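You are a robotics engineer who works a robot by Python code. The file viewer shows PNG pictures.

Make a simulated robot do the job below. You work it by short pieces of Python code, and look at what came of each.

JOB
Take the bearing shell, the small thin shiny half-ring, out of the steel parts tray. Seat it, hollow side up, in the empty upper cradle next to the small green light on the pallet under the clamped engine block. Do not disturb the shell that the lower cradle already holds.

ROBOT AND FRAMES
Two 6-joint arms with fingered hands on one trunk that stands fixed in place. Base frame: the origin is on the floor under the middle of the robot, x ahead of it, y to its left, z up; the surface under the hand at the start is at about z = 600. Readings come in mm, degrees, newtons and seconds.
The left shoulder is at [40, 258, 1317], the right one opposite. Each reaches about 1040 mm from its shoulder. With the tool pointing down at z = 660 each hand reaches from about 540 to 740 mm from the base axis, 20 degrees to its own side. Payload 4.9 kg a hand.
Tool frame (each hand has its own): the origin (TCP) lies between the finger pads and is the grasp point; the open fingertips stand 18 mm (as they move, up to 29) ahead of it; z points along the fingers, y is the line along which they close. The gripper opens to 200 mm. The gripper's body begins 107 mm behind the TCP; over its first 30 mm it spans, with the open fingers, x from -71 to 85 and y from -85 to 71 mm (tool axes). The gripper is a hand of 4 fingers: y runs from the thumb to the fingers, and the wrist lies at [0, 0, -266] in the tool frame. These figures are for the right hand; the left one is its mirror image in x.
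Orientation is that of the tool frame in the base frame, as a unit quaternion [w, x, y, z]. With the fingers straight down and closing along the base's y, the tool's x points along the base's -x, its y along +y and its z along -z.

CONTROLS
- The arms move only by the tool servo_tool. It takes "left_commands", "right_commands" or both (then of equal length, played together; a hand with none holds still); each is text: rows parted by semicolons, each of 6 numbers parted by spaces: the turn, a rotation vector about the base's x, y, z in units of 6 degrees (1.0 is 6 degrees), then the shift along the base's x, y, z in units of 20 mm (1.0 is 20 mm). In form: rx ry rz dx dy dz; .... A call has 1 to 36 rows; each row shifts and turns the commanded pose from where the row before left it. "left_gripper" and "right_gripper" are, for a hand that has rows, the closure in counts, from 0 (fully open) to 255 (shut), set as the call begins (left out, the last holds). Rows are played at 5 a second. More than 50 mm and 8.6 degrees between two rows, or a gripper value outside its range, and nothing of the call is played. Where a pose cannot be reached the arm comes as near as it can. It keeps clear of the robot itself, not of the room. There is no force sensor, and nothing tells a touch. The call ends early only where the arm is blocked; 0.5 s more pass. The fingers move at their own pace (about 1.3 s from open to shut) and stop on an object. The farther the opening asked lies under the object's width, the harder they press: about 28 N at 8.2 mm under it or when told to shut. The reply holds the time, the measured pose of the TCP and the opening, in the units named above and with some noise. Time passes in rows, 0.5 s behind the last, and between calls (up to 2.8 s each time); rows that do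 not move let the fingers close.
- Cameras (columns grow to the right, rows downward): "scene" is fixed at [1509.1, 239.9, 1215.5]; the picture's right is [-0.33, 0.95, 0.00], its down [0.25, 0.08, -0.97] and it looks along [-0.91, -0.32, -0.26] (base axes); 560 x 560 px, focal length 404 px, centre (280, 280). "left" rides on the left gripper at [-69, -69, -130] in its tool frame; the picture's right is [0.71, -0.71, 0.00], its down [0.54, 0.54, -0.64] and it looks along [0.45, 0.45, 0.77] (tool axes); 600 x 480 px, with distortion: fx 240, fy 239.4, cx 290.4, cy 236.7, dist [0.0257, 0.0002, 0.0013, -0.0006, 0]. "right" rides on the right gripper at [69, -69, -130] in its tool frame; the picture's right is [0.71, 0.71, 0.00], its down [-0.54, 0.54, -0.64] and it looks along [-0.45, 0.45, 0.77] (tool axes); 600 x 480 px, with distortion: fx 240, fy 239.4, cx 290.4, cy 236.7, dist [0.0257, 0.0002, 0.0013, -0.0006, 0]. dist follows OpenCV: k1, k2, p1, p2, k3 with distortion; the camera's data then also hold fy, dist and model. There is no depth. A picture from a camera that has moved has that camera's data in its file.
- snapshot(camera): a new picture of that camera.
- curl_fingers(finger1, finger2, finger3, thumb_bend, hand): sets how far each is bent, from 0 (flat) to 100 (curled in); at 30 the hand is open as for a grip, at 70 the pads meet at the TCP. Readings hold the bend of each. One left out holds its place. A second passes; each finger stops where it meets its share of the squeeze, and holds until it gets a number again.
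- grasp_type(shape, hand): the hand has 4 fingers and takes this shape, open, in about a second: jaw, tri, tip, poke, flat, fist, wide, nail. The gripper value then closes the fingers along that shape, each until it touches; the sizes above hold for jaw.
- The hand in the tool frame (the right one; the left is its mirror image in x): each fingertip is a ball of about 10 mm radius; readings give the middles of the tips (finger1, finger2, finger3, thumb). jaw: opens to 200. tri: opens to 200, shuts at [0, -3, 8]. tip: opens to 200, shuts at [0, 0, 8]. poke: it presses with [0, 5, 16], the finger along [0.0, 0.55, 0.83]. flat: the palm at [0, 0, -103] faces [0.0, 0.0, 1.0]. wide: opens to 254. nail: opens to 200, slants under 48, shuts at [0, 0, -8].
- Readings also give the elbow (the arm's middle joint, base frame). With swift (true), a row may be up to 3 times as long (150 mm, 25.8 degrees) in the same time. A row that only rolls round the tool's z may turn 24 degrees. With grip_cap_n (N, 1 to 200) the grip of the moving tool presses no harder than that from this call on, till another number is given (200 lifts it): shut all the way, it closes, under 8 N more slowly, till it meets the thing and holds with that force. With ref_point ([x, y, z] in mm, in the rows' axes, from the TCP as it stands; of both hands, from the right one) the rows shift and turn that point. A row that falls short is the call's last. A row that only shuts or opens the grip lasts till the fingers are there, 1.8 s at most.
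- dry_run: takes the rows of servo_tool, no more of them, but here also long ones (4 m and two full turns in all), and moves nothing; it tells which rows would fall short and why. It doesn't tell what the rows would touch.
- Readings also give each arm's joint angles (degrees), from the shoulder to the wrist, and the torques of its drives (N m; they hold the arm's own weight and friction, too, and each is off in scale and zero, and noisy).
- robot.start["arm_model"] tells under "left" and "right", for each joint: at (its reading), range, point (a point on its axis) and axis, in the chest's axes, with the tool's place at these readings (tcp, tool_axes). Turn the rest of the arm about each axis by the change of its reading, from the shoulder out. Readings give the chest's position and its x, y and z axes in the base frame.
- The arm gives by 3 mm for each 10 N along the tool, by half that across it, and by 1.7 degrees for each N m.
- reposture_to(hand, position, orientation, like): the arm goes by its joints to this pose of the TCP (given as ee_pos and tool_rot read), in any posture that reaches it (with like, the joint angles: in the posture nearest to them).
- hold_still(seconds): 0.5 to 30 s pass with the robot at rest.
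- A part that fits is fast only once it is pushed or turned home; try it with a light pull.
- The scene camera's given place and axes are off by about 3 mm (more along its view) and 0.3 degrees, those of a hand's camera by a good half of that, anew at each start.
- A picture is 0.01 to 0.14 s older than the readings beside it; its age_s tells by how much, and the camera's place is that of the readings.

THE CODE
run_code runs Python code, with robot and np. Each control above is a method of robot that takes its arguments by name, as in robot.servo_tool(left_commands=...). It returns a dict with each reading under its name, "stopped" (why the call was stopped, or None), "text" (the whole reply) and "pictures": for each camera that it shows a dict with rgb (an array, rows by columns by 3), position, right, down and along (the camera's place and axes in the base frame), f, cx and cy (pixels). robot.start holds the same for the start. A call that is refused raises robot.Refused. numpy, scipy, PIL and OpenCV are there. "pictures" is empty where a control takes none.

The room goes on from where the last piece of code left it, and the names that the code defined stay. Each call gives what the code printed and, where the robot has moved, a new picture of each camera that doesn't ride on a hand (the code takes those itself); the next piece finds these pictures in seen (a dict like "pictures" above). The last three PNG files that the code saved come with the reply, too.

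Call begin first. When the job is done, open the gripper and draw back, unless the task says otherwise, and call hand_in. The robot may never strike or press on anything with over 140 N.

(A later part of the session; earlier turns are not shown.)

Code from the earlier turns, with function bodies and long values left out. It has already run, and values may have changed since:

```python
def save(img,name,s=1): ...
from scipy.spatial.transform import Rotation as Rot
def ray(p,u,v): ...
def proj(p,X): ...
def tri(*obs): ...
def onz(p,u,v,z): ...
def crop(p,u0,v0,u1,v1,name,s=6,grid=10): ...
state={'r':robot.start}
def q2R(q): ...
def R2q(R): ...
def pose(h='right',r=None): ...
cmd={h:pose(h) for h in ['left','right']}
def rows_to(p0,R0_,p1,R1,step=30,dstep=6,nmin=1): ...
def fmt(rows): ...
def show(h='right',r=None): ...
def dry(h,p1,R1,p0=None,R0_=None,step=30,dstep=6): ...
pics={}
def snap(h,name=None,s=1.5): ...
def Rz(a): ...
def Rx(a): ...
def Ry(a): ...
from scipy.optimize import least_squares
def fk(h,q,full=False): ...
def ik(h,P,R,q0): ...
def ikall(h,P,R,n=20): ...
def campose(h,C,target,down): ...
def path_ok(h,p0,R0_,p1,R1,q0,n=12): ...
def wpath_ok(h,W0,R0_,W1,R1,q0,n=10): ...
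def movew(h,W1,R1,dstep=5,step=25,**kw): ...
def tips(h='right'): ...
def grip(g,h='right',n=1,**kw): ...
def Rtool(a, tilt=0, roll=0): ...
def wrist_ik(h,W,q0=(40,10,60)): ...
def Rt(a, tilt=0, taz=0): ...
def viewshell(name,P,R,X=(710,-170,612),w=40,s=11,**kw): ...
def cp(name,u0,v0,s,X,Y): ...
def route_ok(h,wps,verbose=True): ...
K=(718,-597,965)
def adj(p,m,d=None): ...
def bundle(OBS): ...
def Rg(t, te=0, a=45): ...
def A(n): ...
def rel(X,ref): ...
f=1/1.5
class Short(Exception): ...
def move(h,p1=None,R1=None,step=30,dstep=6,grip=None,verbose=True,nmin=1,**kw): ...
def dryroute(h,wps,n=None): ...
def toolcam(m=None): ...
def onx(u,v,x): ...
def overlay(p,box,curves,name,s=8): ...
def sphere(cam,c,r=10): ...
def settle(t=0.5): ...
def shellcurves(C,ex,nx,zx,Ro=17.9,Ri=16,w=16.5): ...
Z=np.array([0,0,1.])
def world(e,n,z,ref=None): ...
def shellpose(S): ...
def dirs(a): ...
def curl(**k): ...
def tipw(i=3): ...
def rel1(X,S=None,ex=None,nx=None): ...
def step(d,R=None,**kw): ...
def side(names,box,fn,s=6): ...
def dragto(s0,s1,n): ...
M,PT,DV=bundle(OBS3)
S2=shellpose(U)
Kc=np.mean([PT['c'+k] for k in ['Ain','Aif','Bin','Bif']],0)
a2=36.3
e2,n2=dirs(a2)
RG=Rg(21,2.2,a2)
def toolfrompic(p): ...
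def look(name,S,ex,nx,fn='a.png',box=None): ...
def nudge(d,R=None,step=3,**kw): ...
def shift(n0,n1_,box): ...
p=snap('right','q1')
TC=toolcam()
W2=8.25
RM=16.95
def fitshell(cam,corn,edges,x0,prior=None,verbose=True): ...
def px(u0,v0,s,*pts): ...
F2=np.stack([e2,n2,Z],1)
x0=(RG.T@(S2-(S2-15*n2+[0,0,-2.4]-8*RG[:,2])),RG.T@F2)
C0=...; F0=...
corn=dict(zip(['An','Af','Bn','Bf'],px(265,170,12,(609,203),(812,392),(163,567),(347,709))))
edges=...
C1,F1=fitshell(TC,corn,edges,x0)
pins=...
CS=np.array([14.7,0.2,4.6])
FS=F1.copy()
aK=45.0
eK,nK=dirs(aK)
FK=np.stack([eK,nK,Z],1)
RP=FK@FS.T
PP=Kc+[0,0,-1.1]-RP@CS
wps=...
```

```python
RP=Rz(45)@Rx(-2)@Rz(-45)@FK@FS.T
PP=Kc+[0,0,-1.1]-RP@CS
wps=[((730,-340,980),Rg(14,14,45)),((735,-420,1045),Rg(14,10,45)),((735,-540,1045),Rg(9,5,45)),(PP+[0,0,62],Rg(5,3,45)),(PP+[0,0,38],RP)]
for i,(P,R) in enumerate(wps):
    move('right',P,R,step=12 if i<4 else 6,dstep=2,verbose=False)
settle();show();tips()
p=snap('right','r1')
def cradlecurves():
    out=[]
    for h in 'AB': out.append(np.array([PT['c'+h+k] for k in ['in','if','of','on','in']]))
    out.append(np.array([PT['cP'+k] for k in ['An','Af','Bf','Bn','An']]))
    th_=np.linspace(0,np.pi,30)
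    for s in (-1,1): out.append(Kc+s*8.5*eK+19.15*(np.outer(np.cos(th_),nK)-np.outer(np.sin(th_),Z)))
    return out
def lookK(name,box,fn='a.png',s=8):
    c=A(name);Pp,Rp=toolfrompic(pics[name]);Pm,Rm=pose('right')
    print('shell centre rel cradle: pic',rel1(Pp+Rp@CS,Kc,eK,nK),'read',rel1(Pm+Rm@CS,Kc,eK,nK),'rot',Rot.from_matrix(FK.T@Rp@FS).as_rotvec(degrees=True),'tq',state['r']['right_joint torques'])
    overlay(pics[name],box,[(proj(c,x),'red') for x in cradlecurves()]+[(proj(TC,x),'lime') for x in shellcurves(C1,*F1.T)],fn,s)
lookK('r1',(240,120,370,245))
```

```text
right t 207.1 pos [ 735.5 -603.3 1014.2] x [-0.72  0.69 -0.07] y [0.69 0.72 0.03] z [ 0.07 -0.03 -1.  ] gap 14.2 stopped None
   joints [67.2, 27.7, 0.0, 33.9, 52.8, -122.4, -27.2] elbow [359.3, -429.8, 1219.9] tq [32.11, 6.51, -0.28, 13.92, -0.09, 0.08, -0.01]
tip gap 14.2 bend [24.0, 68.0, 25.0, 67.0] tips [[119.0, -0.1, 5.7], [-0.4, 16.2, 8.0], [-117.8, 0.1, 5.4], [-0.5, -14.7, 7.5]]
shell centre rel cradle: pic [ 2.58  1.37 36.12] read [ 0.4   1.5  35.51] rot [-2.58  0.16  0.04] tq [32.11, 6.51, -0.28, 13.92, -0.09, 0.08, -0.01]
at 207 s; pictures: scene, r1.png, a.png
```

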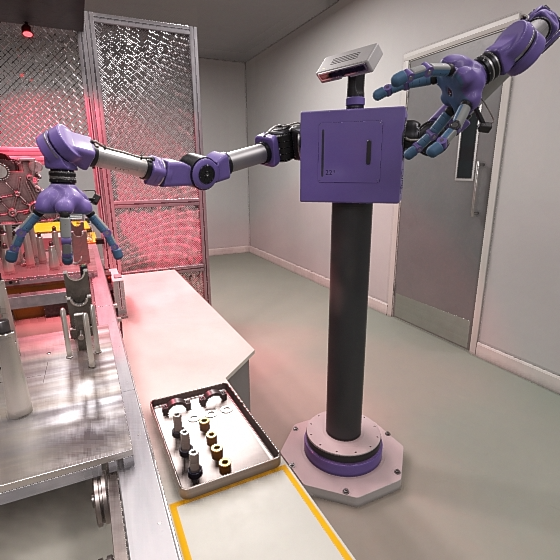

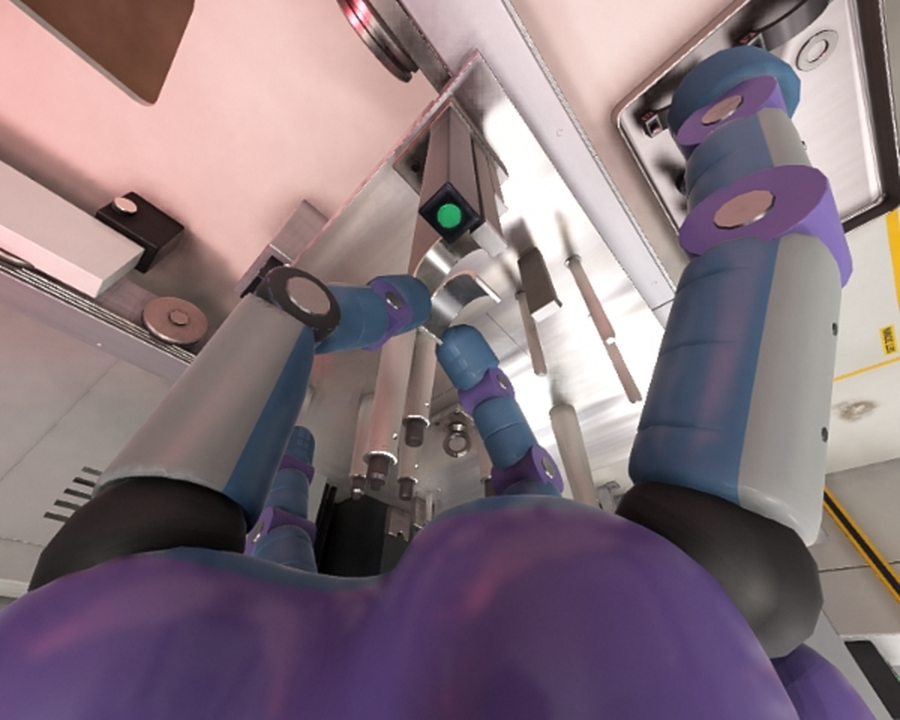

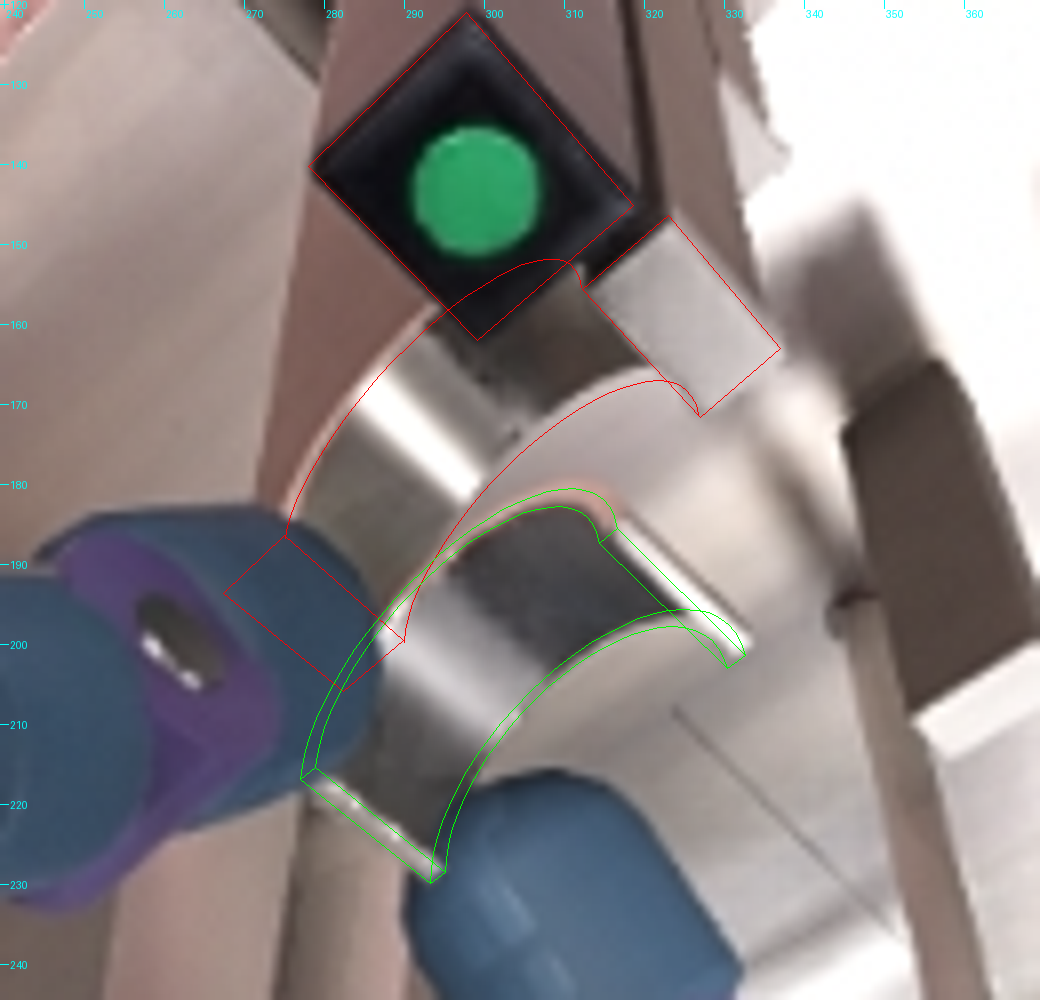

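```python
nudge(-2.2*eK-1.3*nK+[0,0,-14],step=3);settle()
pics['r2']=snap('right');lookK('r2',(250,135,360,245),'a.png',9)
crop(seen['scene'],50,235,110,310,'b.png',12)
```

```text
shell centre rel cradle: pic [-0.17 -0.69 22.08] read [-1.15  0.36 20.31] rot [-2.59  0.04 -0.02] tq [32.21, 6.26, -0.47, 13.64, -0.12, 0.09, -0.01]
at 209 s; pictures: scene, a.png, b.png
```

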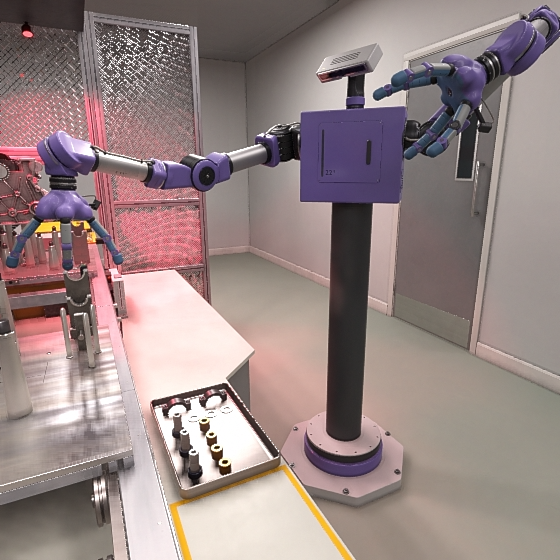

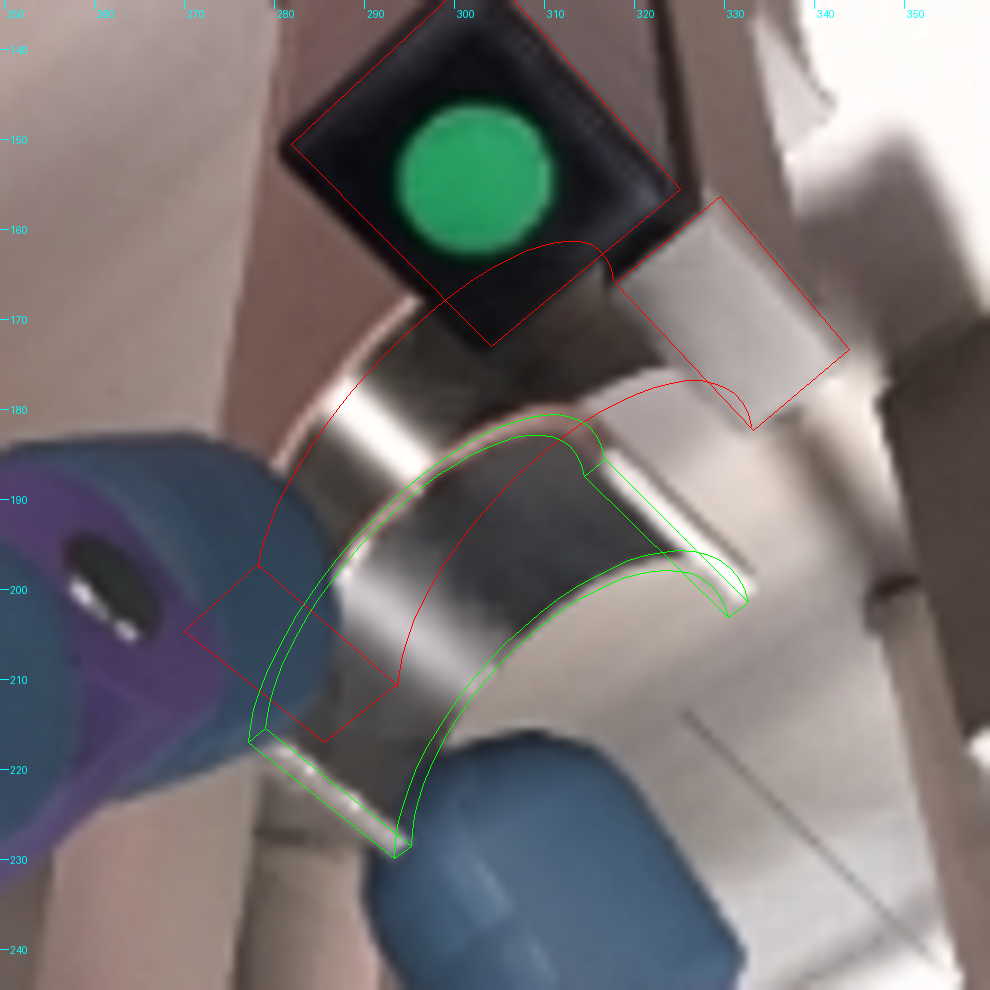

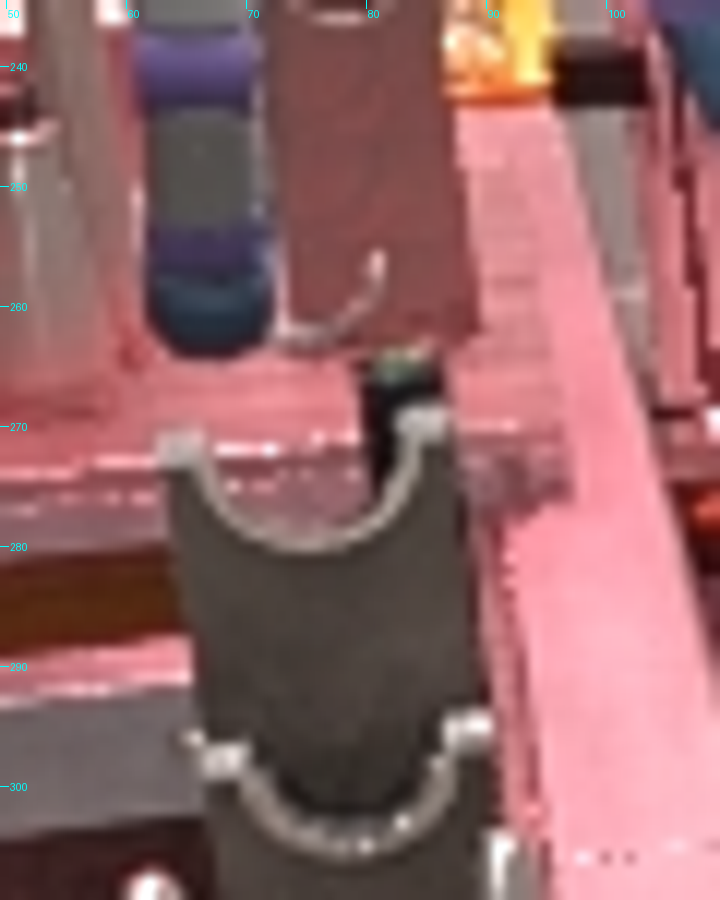

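```python
nudge(0.5*nK+[0,0,-9],step=2.5);settle()
pics['r3']=snap('right');lookK('r3',(255,145,355,245),'a.png',9)
nudge([0,0,-5],step=1.5);settle()
pics['r4']=snap('right');lookK('r4',(255,145,355,245),'b.png',9);tips()
```

```text
shell centre rel cradle: pic [-0.38  0.22 12.84] read [-1.29 -0.34 12.71] rot [-2.5   0.07 -0.01] tq [32.5, 6.87, 0.03, 13.8, -0.11, 0.1, -0.02]
shell centre rel cradle: pic [0.86 0.04 7.68] read [-2.28 -0.2   8.41] rot [-2.46  0.08  0.05] tq [32.01, 6.27, -0.18, 13.75, -0.09, 0.07, -0.01]
tip gap 13.1 bend [24.0, 68.0, 24.0, 67.0] tips [[119.0, -0.1, 5.7], [-0.4, 16.2, 8.0], [-118.3, 0.3, 5.3], [-0.3, -15.0, 7.9]]
at 212 s; pictures: scene, a.png, b.png
```

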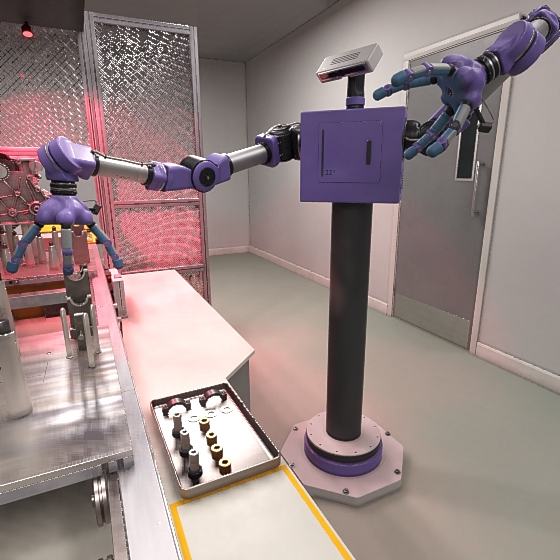

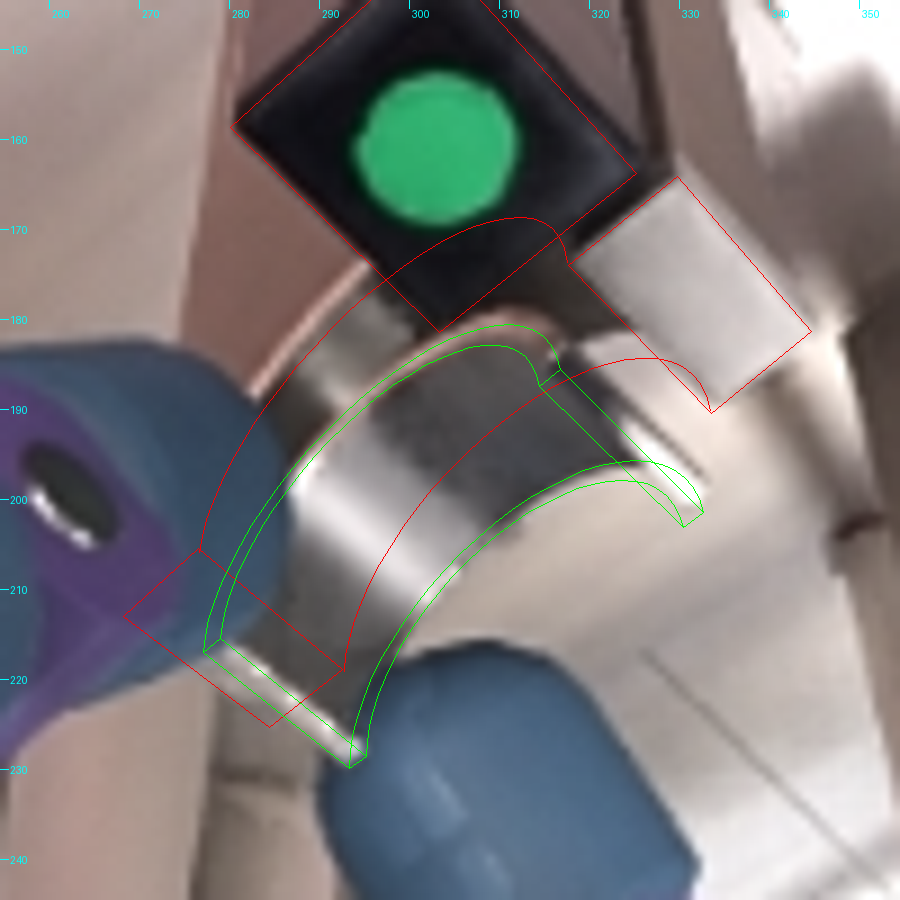

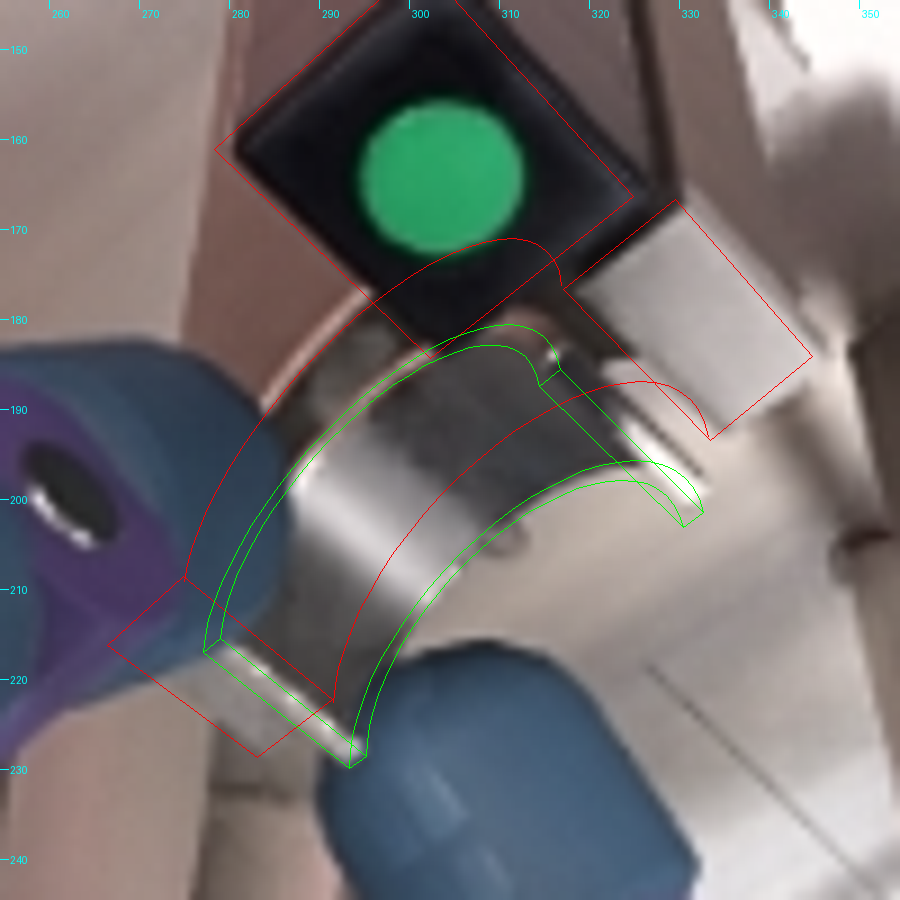

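```python
def lightuv(p):
    im=p['rgb'].astype(float);g=im[...,1]-(im[...,0]+im[...,2])/2;g=np.clip((g-15)/35,0,1)
    u0,v0=proj(adj(p,M),PT['cL'])[0].astype(int);w=18
    sub=g[v0-w:v0+w,u0-w:u0+w];vv,uu=np.mgrid[v0-w:v0+w,u0-w:u0+w]
    return np.array([(sub*uu).sum(),(sub*vv).sum()])/sub.sum(),np.sqrt(sub.sum()/np.pi)
def locate(name):
    p=pics[name];uv,rad=lightuv(p);Pp,Rp=toolfrompic(p);Pm,Rm=pose('right')
    c=adj(p,M);d0=(Pm-Pp)/2
    def f(d):
        q=dict(c);q['position']=c['position']+d
        return np.r_[(proj(q,PT['cL'])[0]-uv)/0.25,(d-d0)/0.6]
    d=least_squares(f,d0).x
    DV[name]=np.r_[d,0,0,0]
    x=rel1(Pp+d+Rp@CS,Kc,eK,nK);print(name,'light',uv,round(rad,2),'shell centre',x);return x
locate('r4')
nudge(0.7*nK+[0,0,-2.5],step=1.3);settle()
pics['r5']=snap('right');locate('r5');lookK('r5',(255,145,355,245),'a.png',9)
nudge([0,0,-2.5],step=1.3);settle()
pics['r6']=snap('right');locate('r6');lookK('r6',(255,145,355,245),'b.png',9);tips()
```

```text
r4 light [303.6  164.31] 9.07 shell centre [-0.03 -0.48  8.44]
r5 light [302.01 166.74] 9.22 shell centre [0.26 0.47 6.38]
shell centre rel cradle: pic [0.29 0.42 6.11] read [-0.94  0.72  6.11] rot [-2.46  0.14  0.03] tq [32.84, 7.08, -0.07, 13.49, -0.11, 0.08, -0.01]
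r6 light [302.38 169.74] 9.28 shell centre [-0.03  0.49  3.26]
shell centre rel cradle: pic [-0.32  1.15  2.93] read [-1.58  1.64  2.21] rot [-2.51  0.08  0.02] tq [32.03, 6.96, -0.28, 13.84, -0.12, 0.12, 0.01]
tip gap 13.0 bend [24.0, 68.0, 24.0, 67.0] tips [[119.0, -0.1, 5.7], [-0.4, 16.2, 8.0], [-118.3, 0.3, 5.3], [-0.3, -15.0, 7.9]]
at 215 s; pictures: scene, a.png, b.png
```

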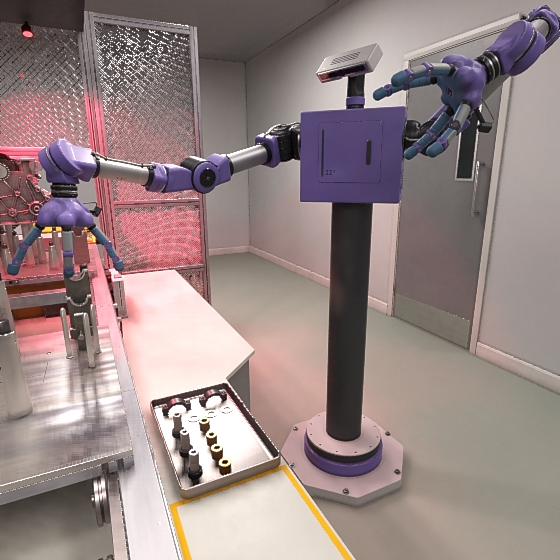

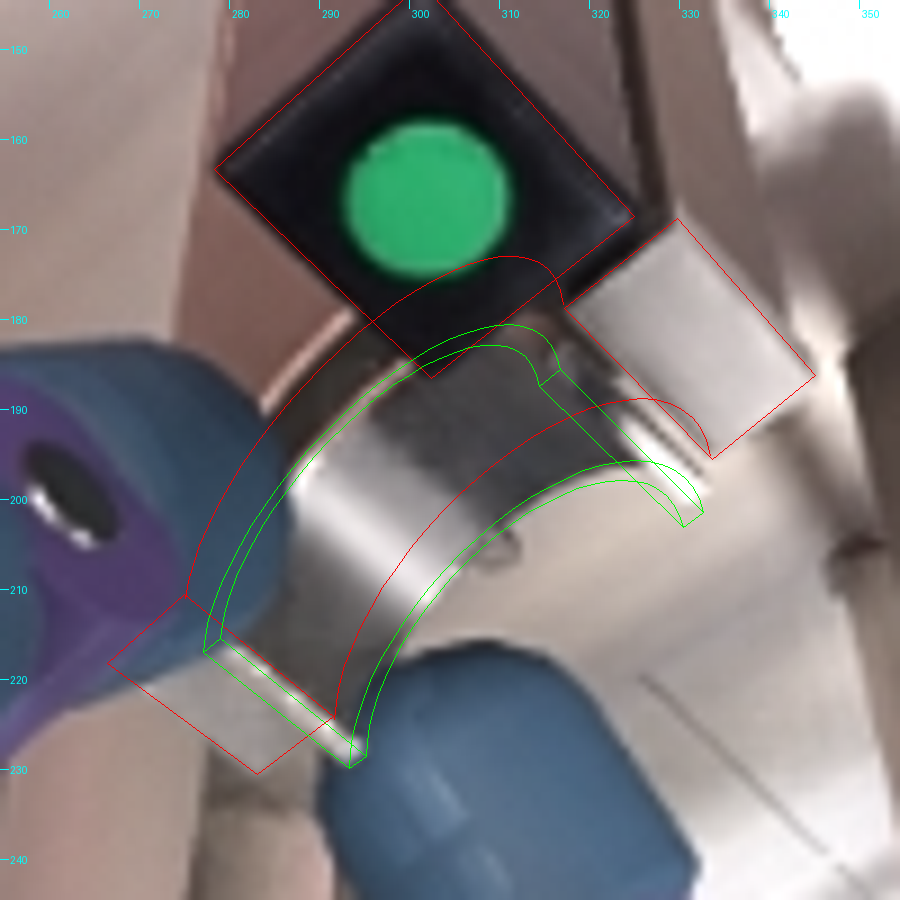

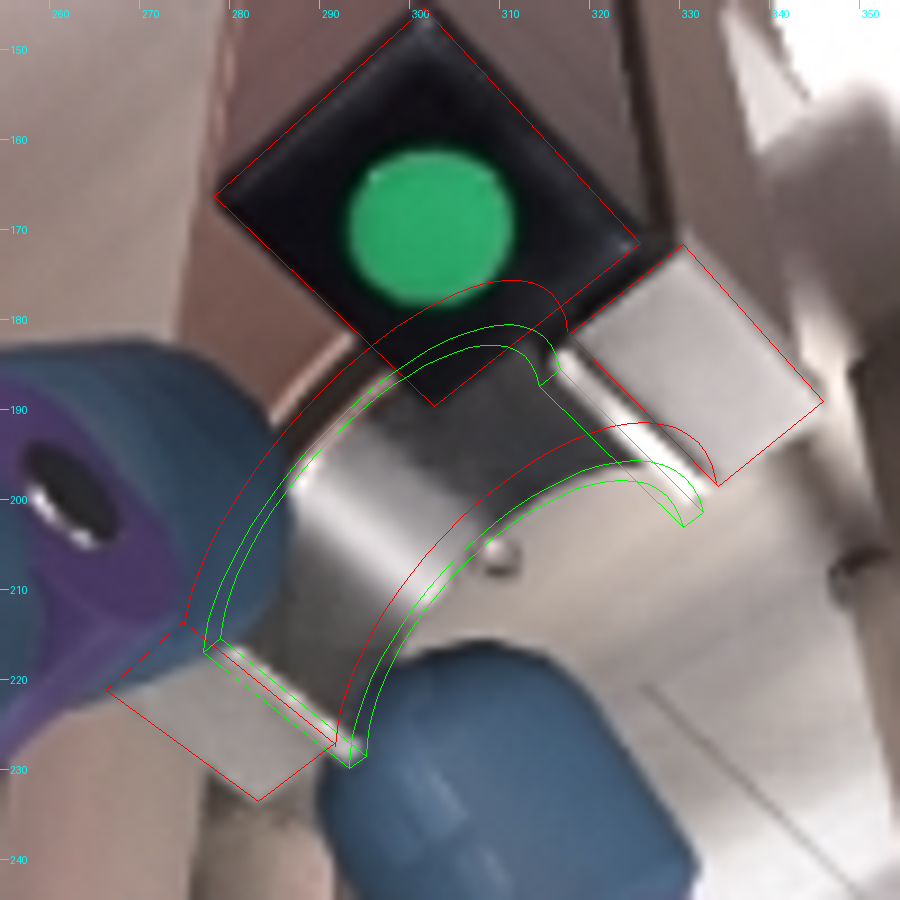

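```python
for n in ['r7','r8']:
    nudge([0,0,-1.5],step=0.8);settle()
    pics[n]=snap('right');locate(n);print('   tq',state['r']['right_joint torques'],'thumb',shift('r6',n,(248,188,275,212)),'f2',shift('r6',n,(325,240,350,265)),'shell',shift('r6',n,(287,194,306,214)))
lookK('r8',(255,145,355,245),'a.png',9);tips()
side(['r6','r7','r8'],(265,165,345,245),'b.png')
```

```text
r7 light [302.46 170.71] 9.32 shell centre [-0.38  0.73  3.09]
   tq [32.15, 6.25, -0.09, 13.64, -0.12, 0.09, -0.03] thumb [0.12 0.06] f2 [0.09 0.15] shell [0.   0.02]
r8 light [302.53 171.73] 9.48 shell centre [0.09 0.34 0.69]
   tq [32.17, 6.5, -0.29, 13.85, -0.09, 0.09, 0.0] thumb [0.12 0.15] f2 [0.09 0.31] shell [-0.37  0.74]
shell centre rel cradle: pic [-0.02  0.48  0.98] read [-0.37  1.14 -0.19] rot [-2.44  0.14  0.08] tq [32.17, 6.5, -0.29, 13.85, -0.09, 0.09, 0.0]
tip gap 13.0 bend [24.0, 68.0, 24.0, 67.0] tips [[119.0, -0.1, 5.7], [-0.4, 16.2, 8.0], [-118.3, 0.3, 5.3], [-0.3, -15.0, 7.9]]
at 217 s; pictures: scene, a.png, b.png
```

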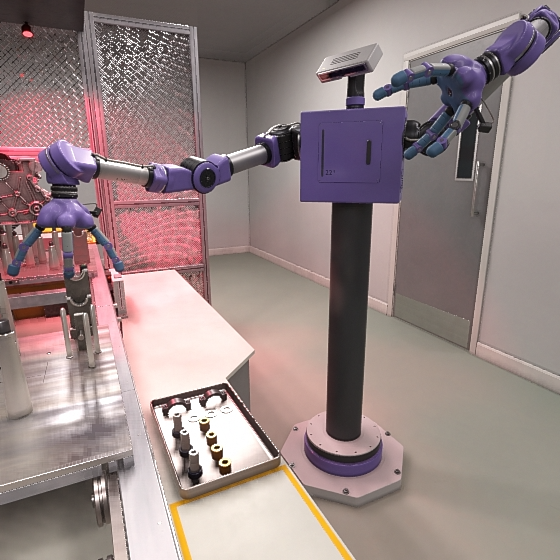

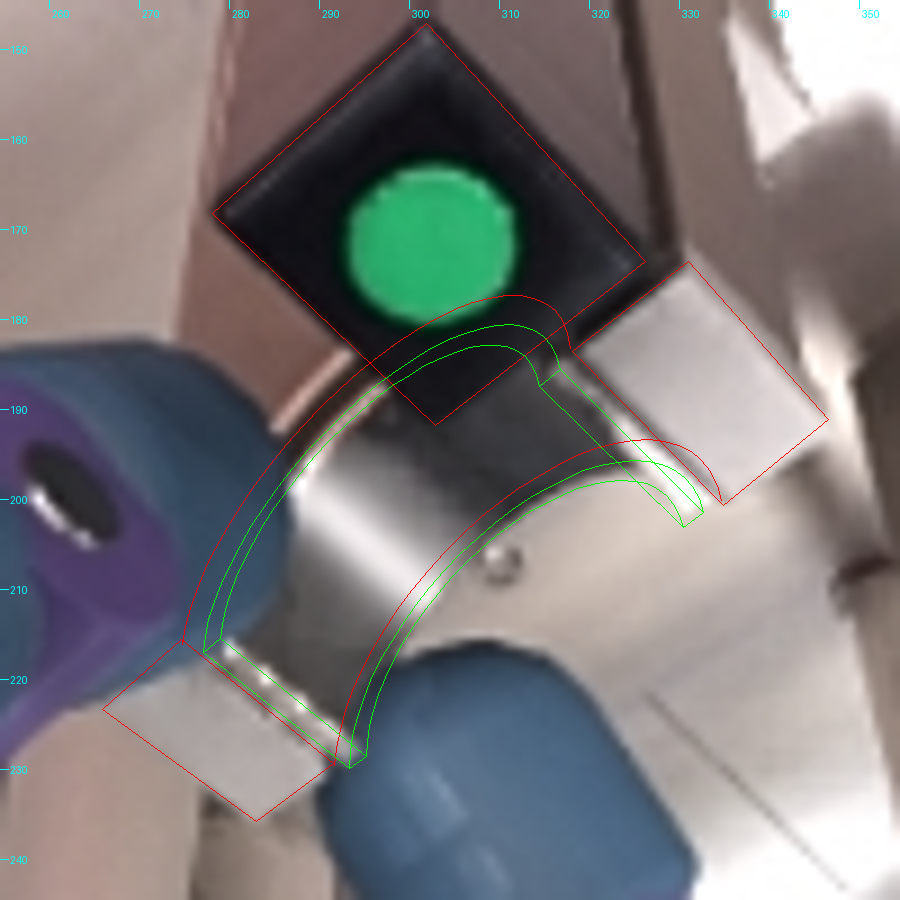

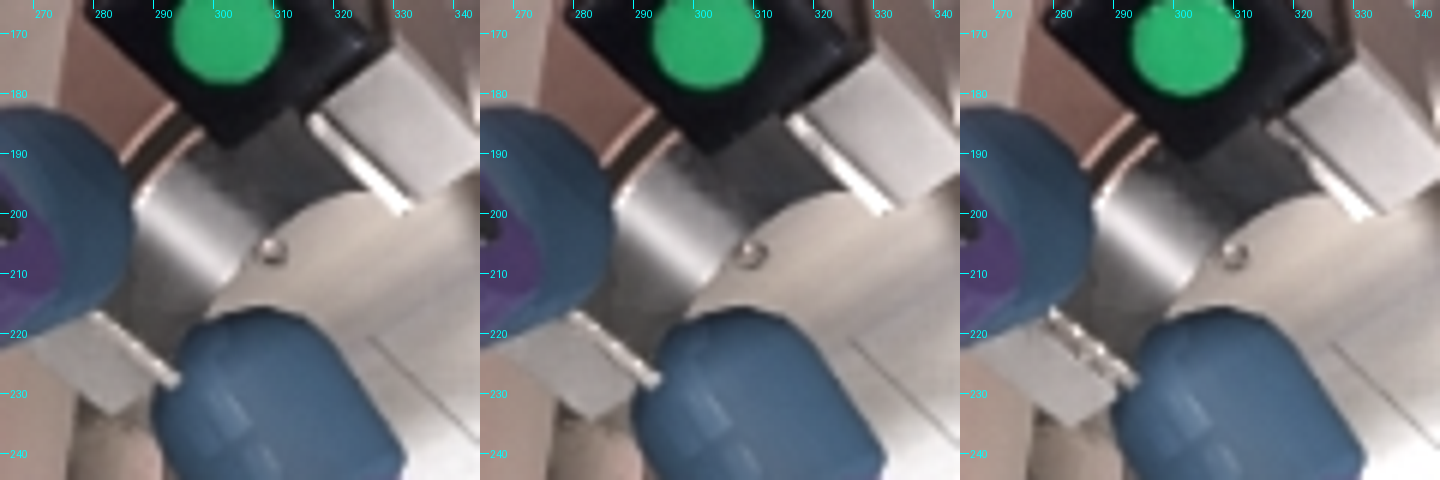

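```python
for n,d in [('r9',-0.4*nK+[0,0,-1.4]),('r10',np.array([0,0,-1.2]))]:
    nudge(d,step=0.7);settle()
    pics[n]=snap('right');locate(n);print('   tq',state['r']['right_joint torques'],'thumb',shift('r6',n,(248,188,275,212)),'f2',shift('r6',n,(325,240,350,265)),'shell',shift('r6',n,(287,194,306,214)))
lookK('r10',(255,145,355,245),'a.png',9);tips()
side(['r8','r9','r10'],(265,165,345,245),'b.png')
```

```text
r9 light [303.96 173.38] 9.54 shell centre [-0.03 -0.65 -2.2 ]
   tq [32.11, 6.33, -0.24, 13.66, -0.07, 0.1, -0.01] thumb [0.6 0.6] f2 [1.12 0.32] shell [ 0.25 -0.7 ]
r10 light [304.03 174.35] 9.51 shell centre [-0.47 -0.27 -2.18]
   tq [32.23, 6.01, -0.11, 13.54, -0.07, 0.16, -0.01] thumb [0.85 1.14] f2 [0.32 0.76] shell [ 0.28 -0.52]
shell centre rel cradle: pic [-0.3   1.06 -2.18] read [-2.28 -0.2  -3.39] rot [-2.48  0.06  0.05] tq [32.23, 6.01, -0.11, 13.54, -0.07, 0.16, -0.01]
tip gap 12.3 bend [24.0, 67.0, 24.0, 67.0] tips [[119.0, -0.1, 5.7], [-0.4, 16.2, 8.0], [-118.3, 0.3, 5.3], [0.1, -15.1, 6.7]]
at 219 s; pictures: scene, a.png, b.png
```

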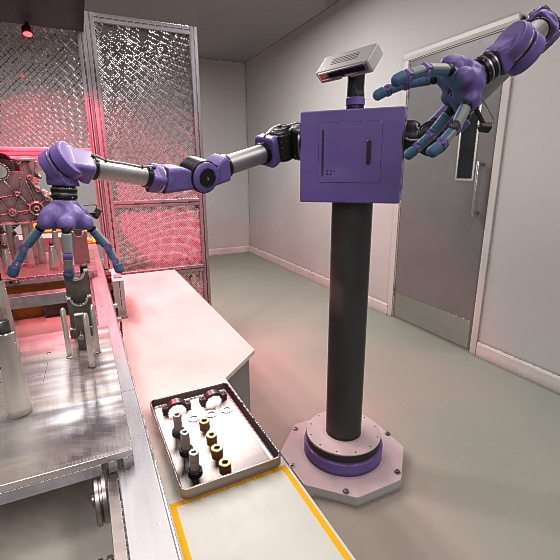

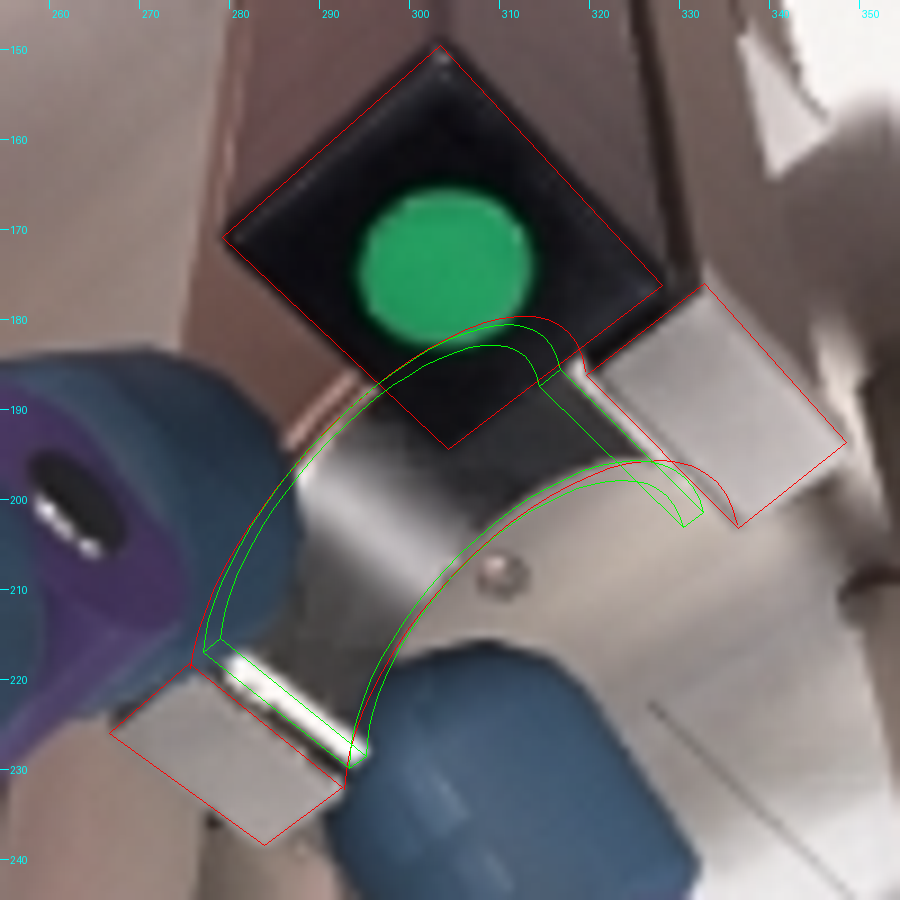

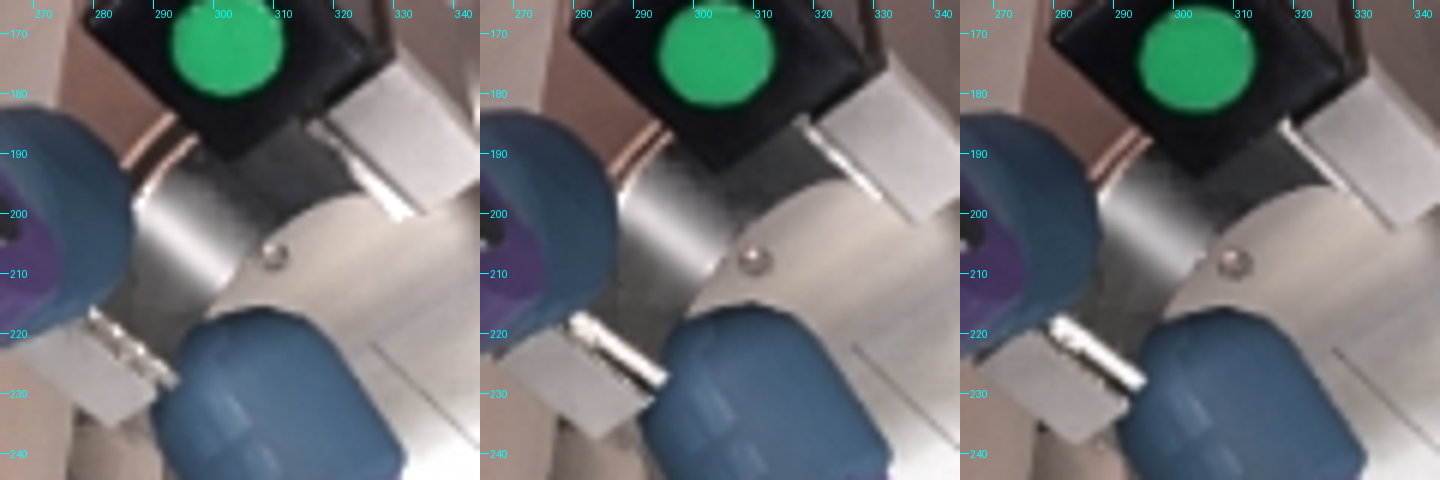

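```python
grip(255,n=3,grip_cap_n=4);settle()
pics['r11']=snap('right')
grip(218,n=4,grip_cap_n=4);settle(1.5);tips()
pics['r12']=snap('right')
side(['r10','r11','r12'],(265,165,345,245),'b.png')
locate('r12');lookK('r12',(255,145,355,245),'a.png',9)
```

```text
tip gap 12.8 bend [17.0, 68.0, 17.0, 67.0] tips [[128.8, -0.6, -1.3], [-0.4, 16.2, 8.0], [-128.9, 0.4, -1.1], [0.7, -14.8, 7.5]]
tip gap 29.1 bend [0.0, 64.0, 0.0, 64.0] tips [[139.7, 0.3, -7.9], [0.1, 23.6, 7.2], [-145.5, 0.3, -12.8], [-0.2, -24.2, 8.1]]
tip gap 29.1 bend [0.0, 64.0, 0.0, 64.0] tips [[139.7, 0.3, -7.9], [0.1, 23.6, 7.2], [-145.5, 0.3, -12.8], [-0.2, -24.2, 8.1]]
r12 light [303.99 174.27] 9.54 shell centre [-0.42 -0.28 -2.18]
shell centre rel cradle: pic [-0.23  0.99 -2.18] read [-2.28 -0.2  -3.39] rot [-2.48  0.06  0.05] tq [32.33, 6.64, -0.01, 13.48, -0.16, 0.04, -0.04]
at 224 s; pictures: scene, b.png, a.png
```

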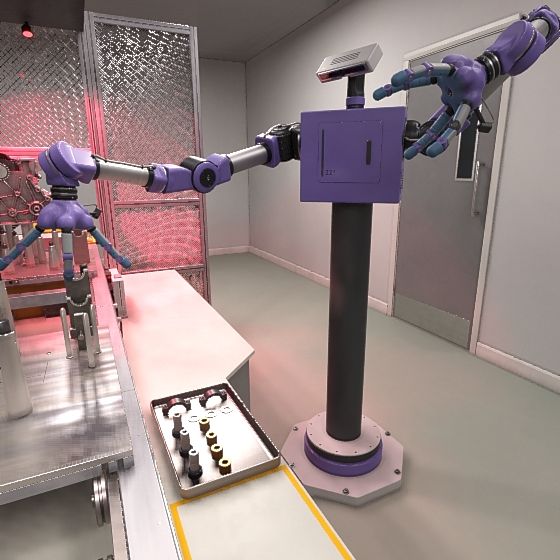

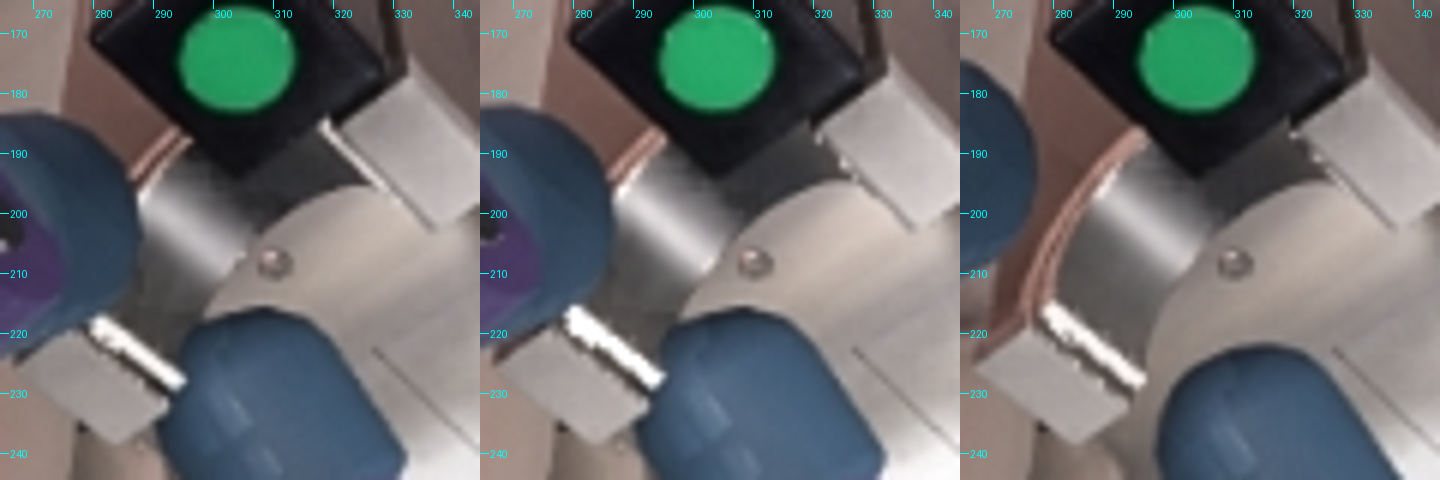

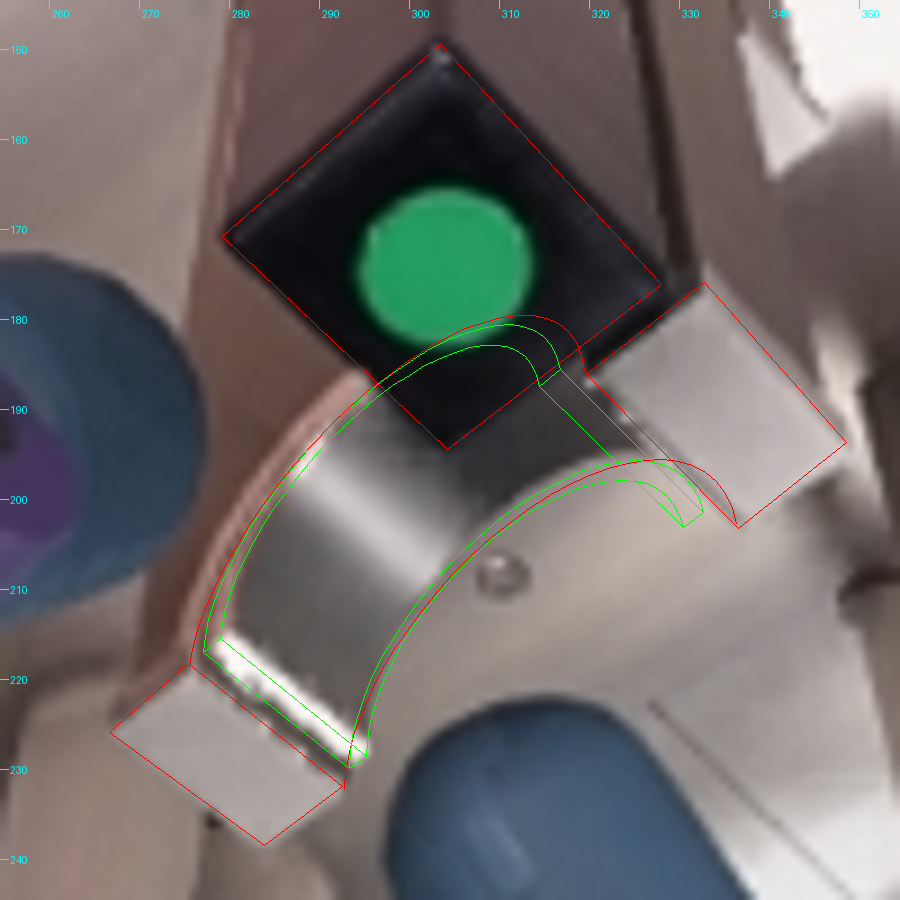

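```python
nudge([0,0,10],step=2)
nudge([0,0,35],step=6)
move('right',[725,-595,1050],Rt(45,8,-40),step=8,grip=0,verbose=False,grip_cap_n=20)
viewshell('z2',[725,-595,1050],Rt(0,10,-40),X=K,w=55,s=9)
viewshell('z3',[735,-590,1050],Rt(-50,8,-40),X=K,w=55,s=9)
viewshell('z4',[735,-590,1050],Rt(-110,8,-40),X=K,w=55,s=9)
```

```text
right t 230.2 pos [ 724.9 -593.  1048.2] x [ 0.01  0.99 -0.12] y [0.99 0.01 0.13] z [ 0.13 -0.12 -0.98] gap 200.1 stopped None
   joints [58.5, 28.6, 0.0, 53.7, 60.8, -133.0, 29.5] elbow [335.7, -432.1, 1172.3] tq [31.41, 8.35, 0.06, 12.42, -0.06, 0.16, -0.04]
   err [-0.1  2.  -1.8] [-0.3   0.11 -0.11]
z2 279 153
right t 232.8 pos [ 734.5 -588.2 1049.3] x [0.77 0.64 0.02] y [ 0.63 -0.76  0.14] z [ 0.1  -0.09 -0.99] gap 200.1 stopped None
   joints [63.2, 27.2, 0.0, 46.2, 57.7, -131.1, 77.1] elbow [351.5, -426.3, 1197.0] tq [31.34, 6.22, -0.16, 13.34, 0.01, 0.04, -0.1]
   err [-0.5  1.8 -0.7] [ 0.02  0.1  -0.16]
z3 262 174
right t 235.7 pos [ 735.  -587.9 1049.1] x [ 0.93 -0.34  0.13] y [-0.35 -0.94  0.05] z [ 0.1  -0.09 -0.99] gap 200.1 stopped None
   joints [63.1, 27.1, 0.0, 46.2, 57.6, -131.0, 137.3] elbow [352.8, -428.5, 1195.8] tq [31.54, 6.37, -0.31, 13.39, -0.14, 0.12, -0.1]
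   err [ 0.   2.1 -0.9] [ 0.02  0.15 -0.21]
z4 279 194
at 236 s; pictures: scene, z2c.png, z3c.png, z4c.png
```

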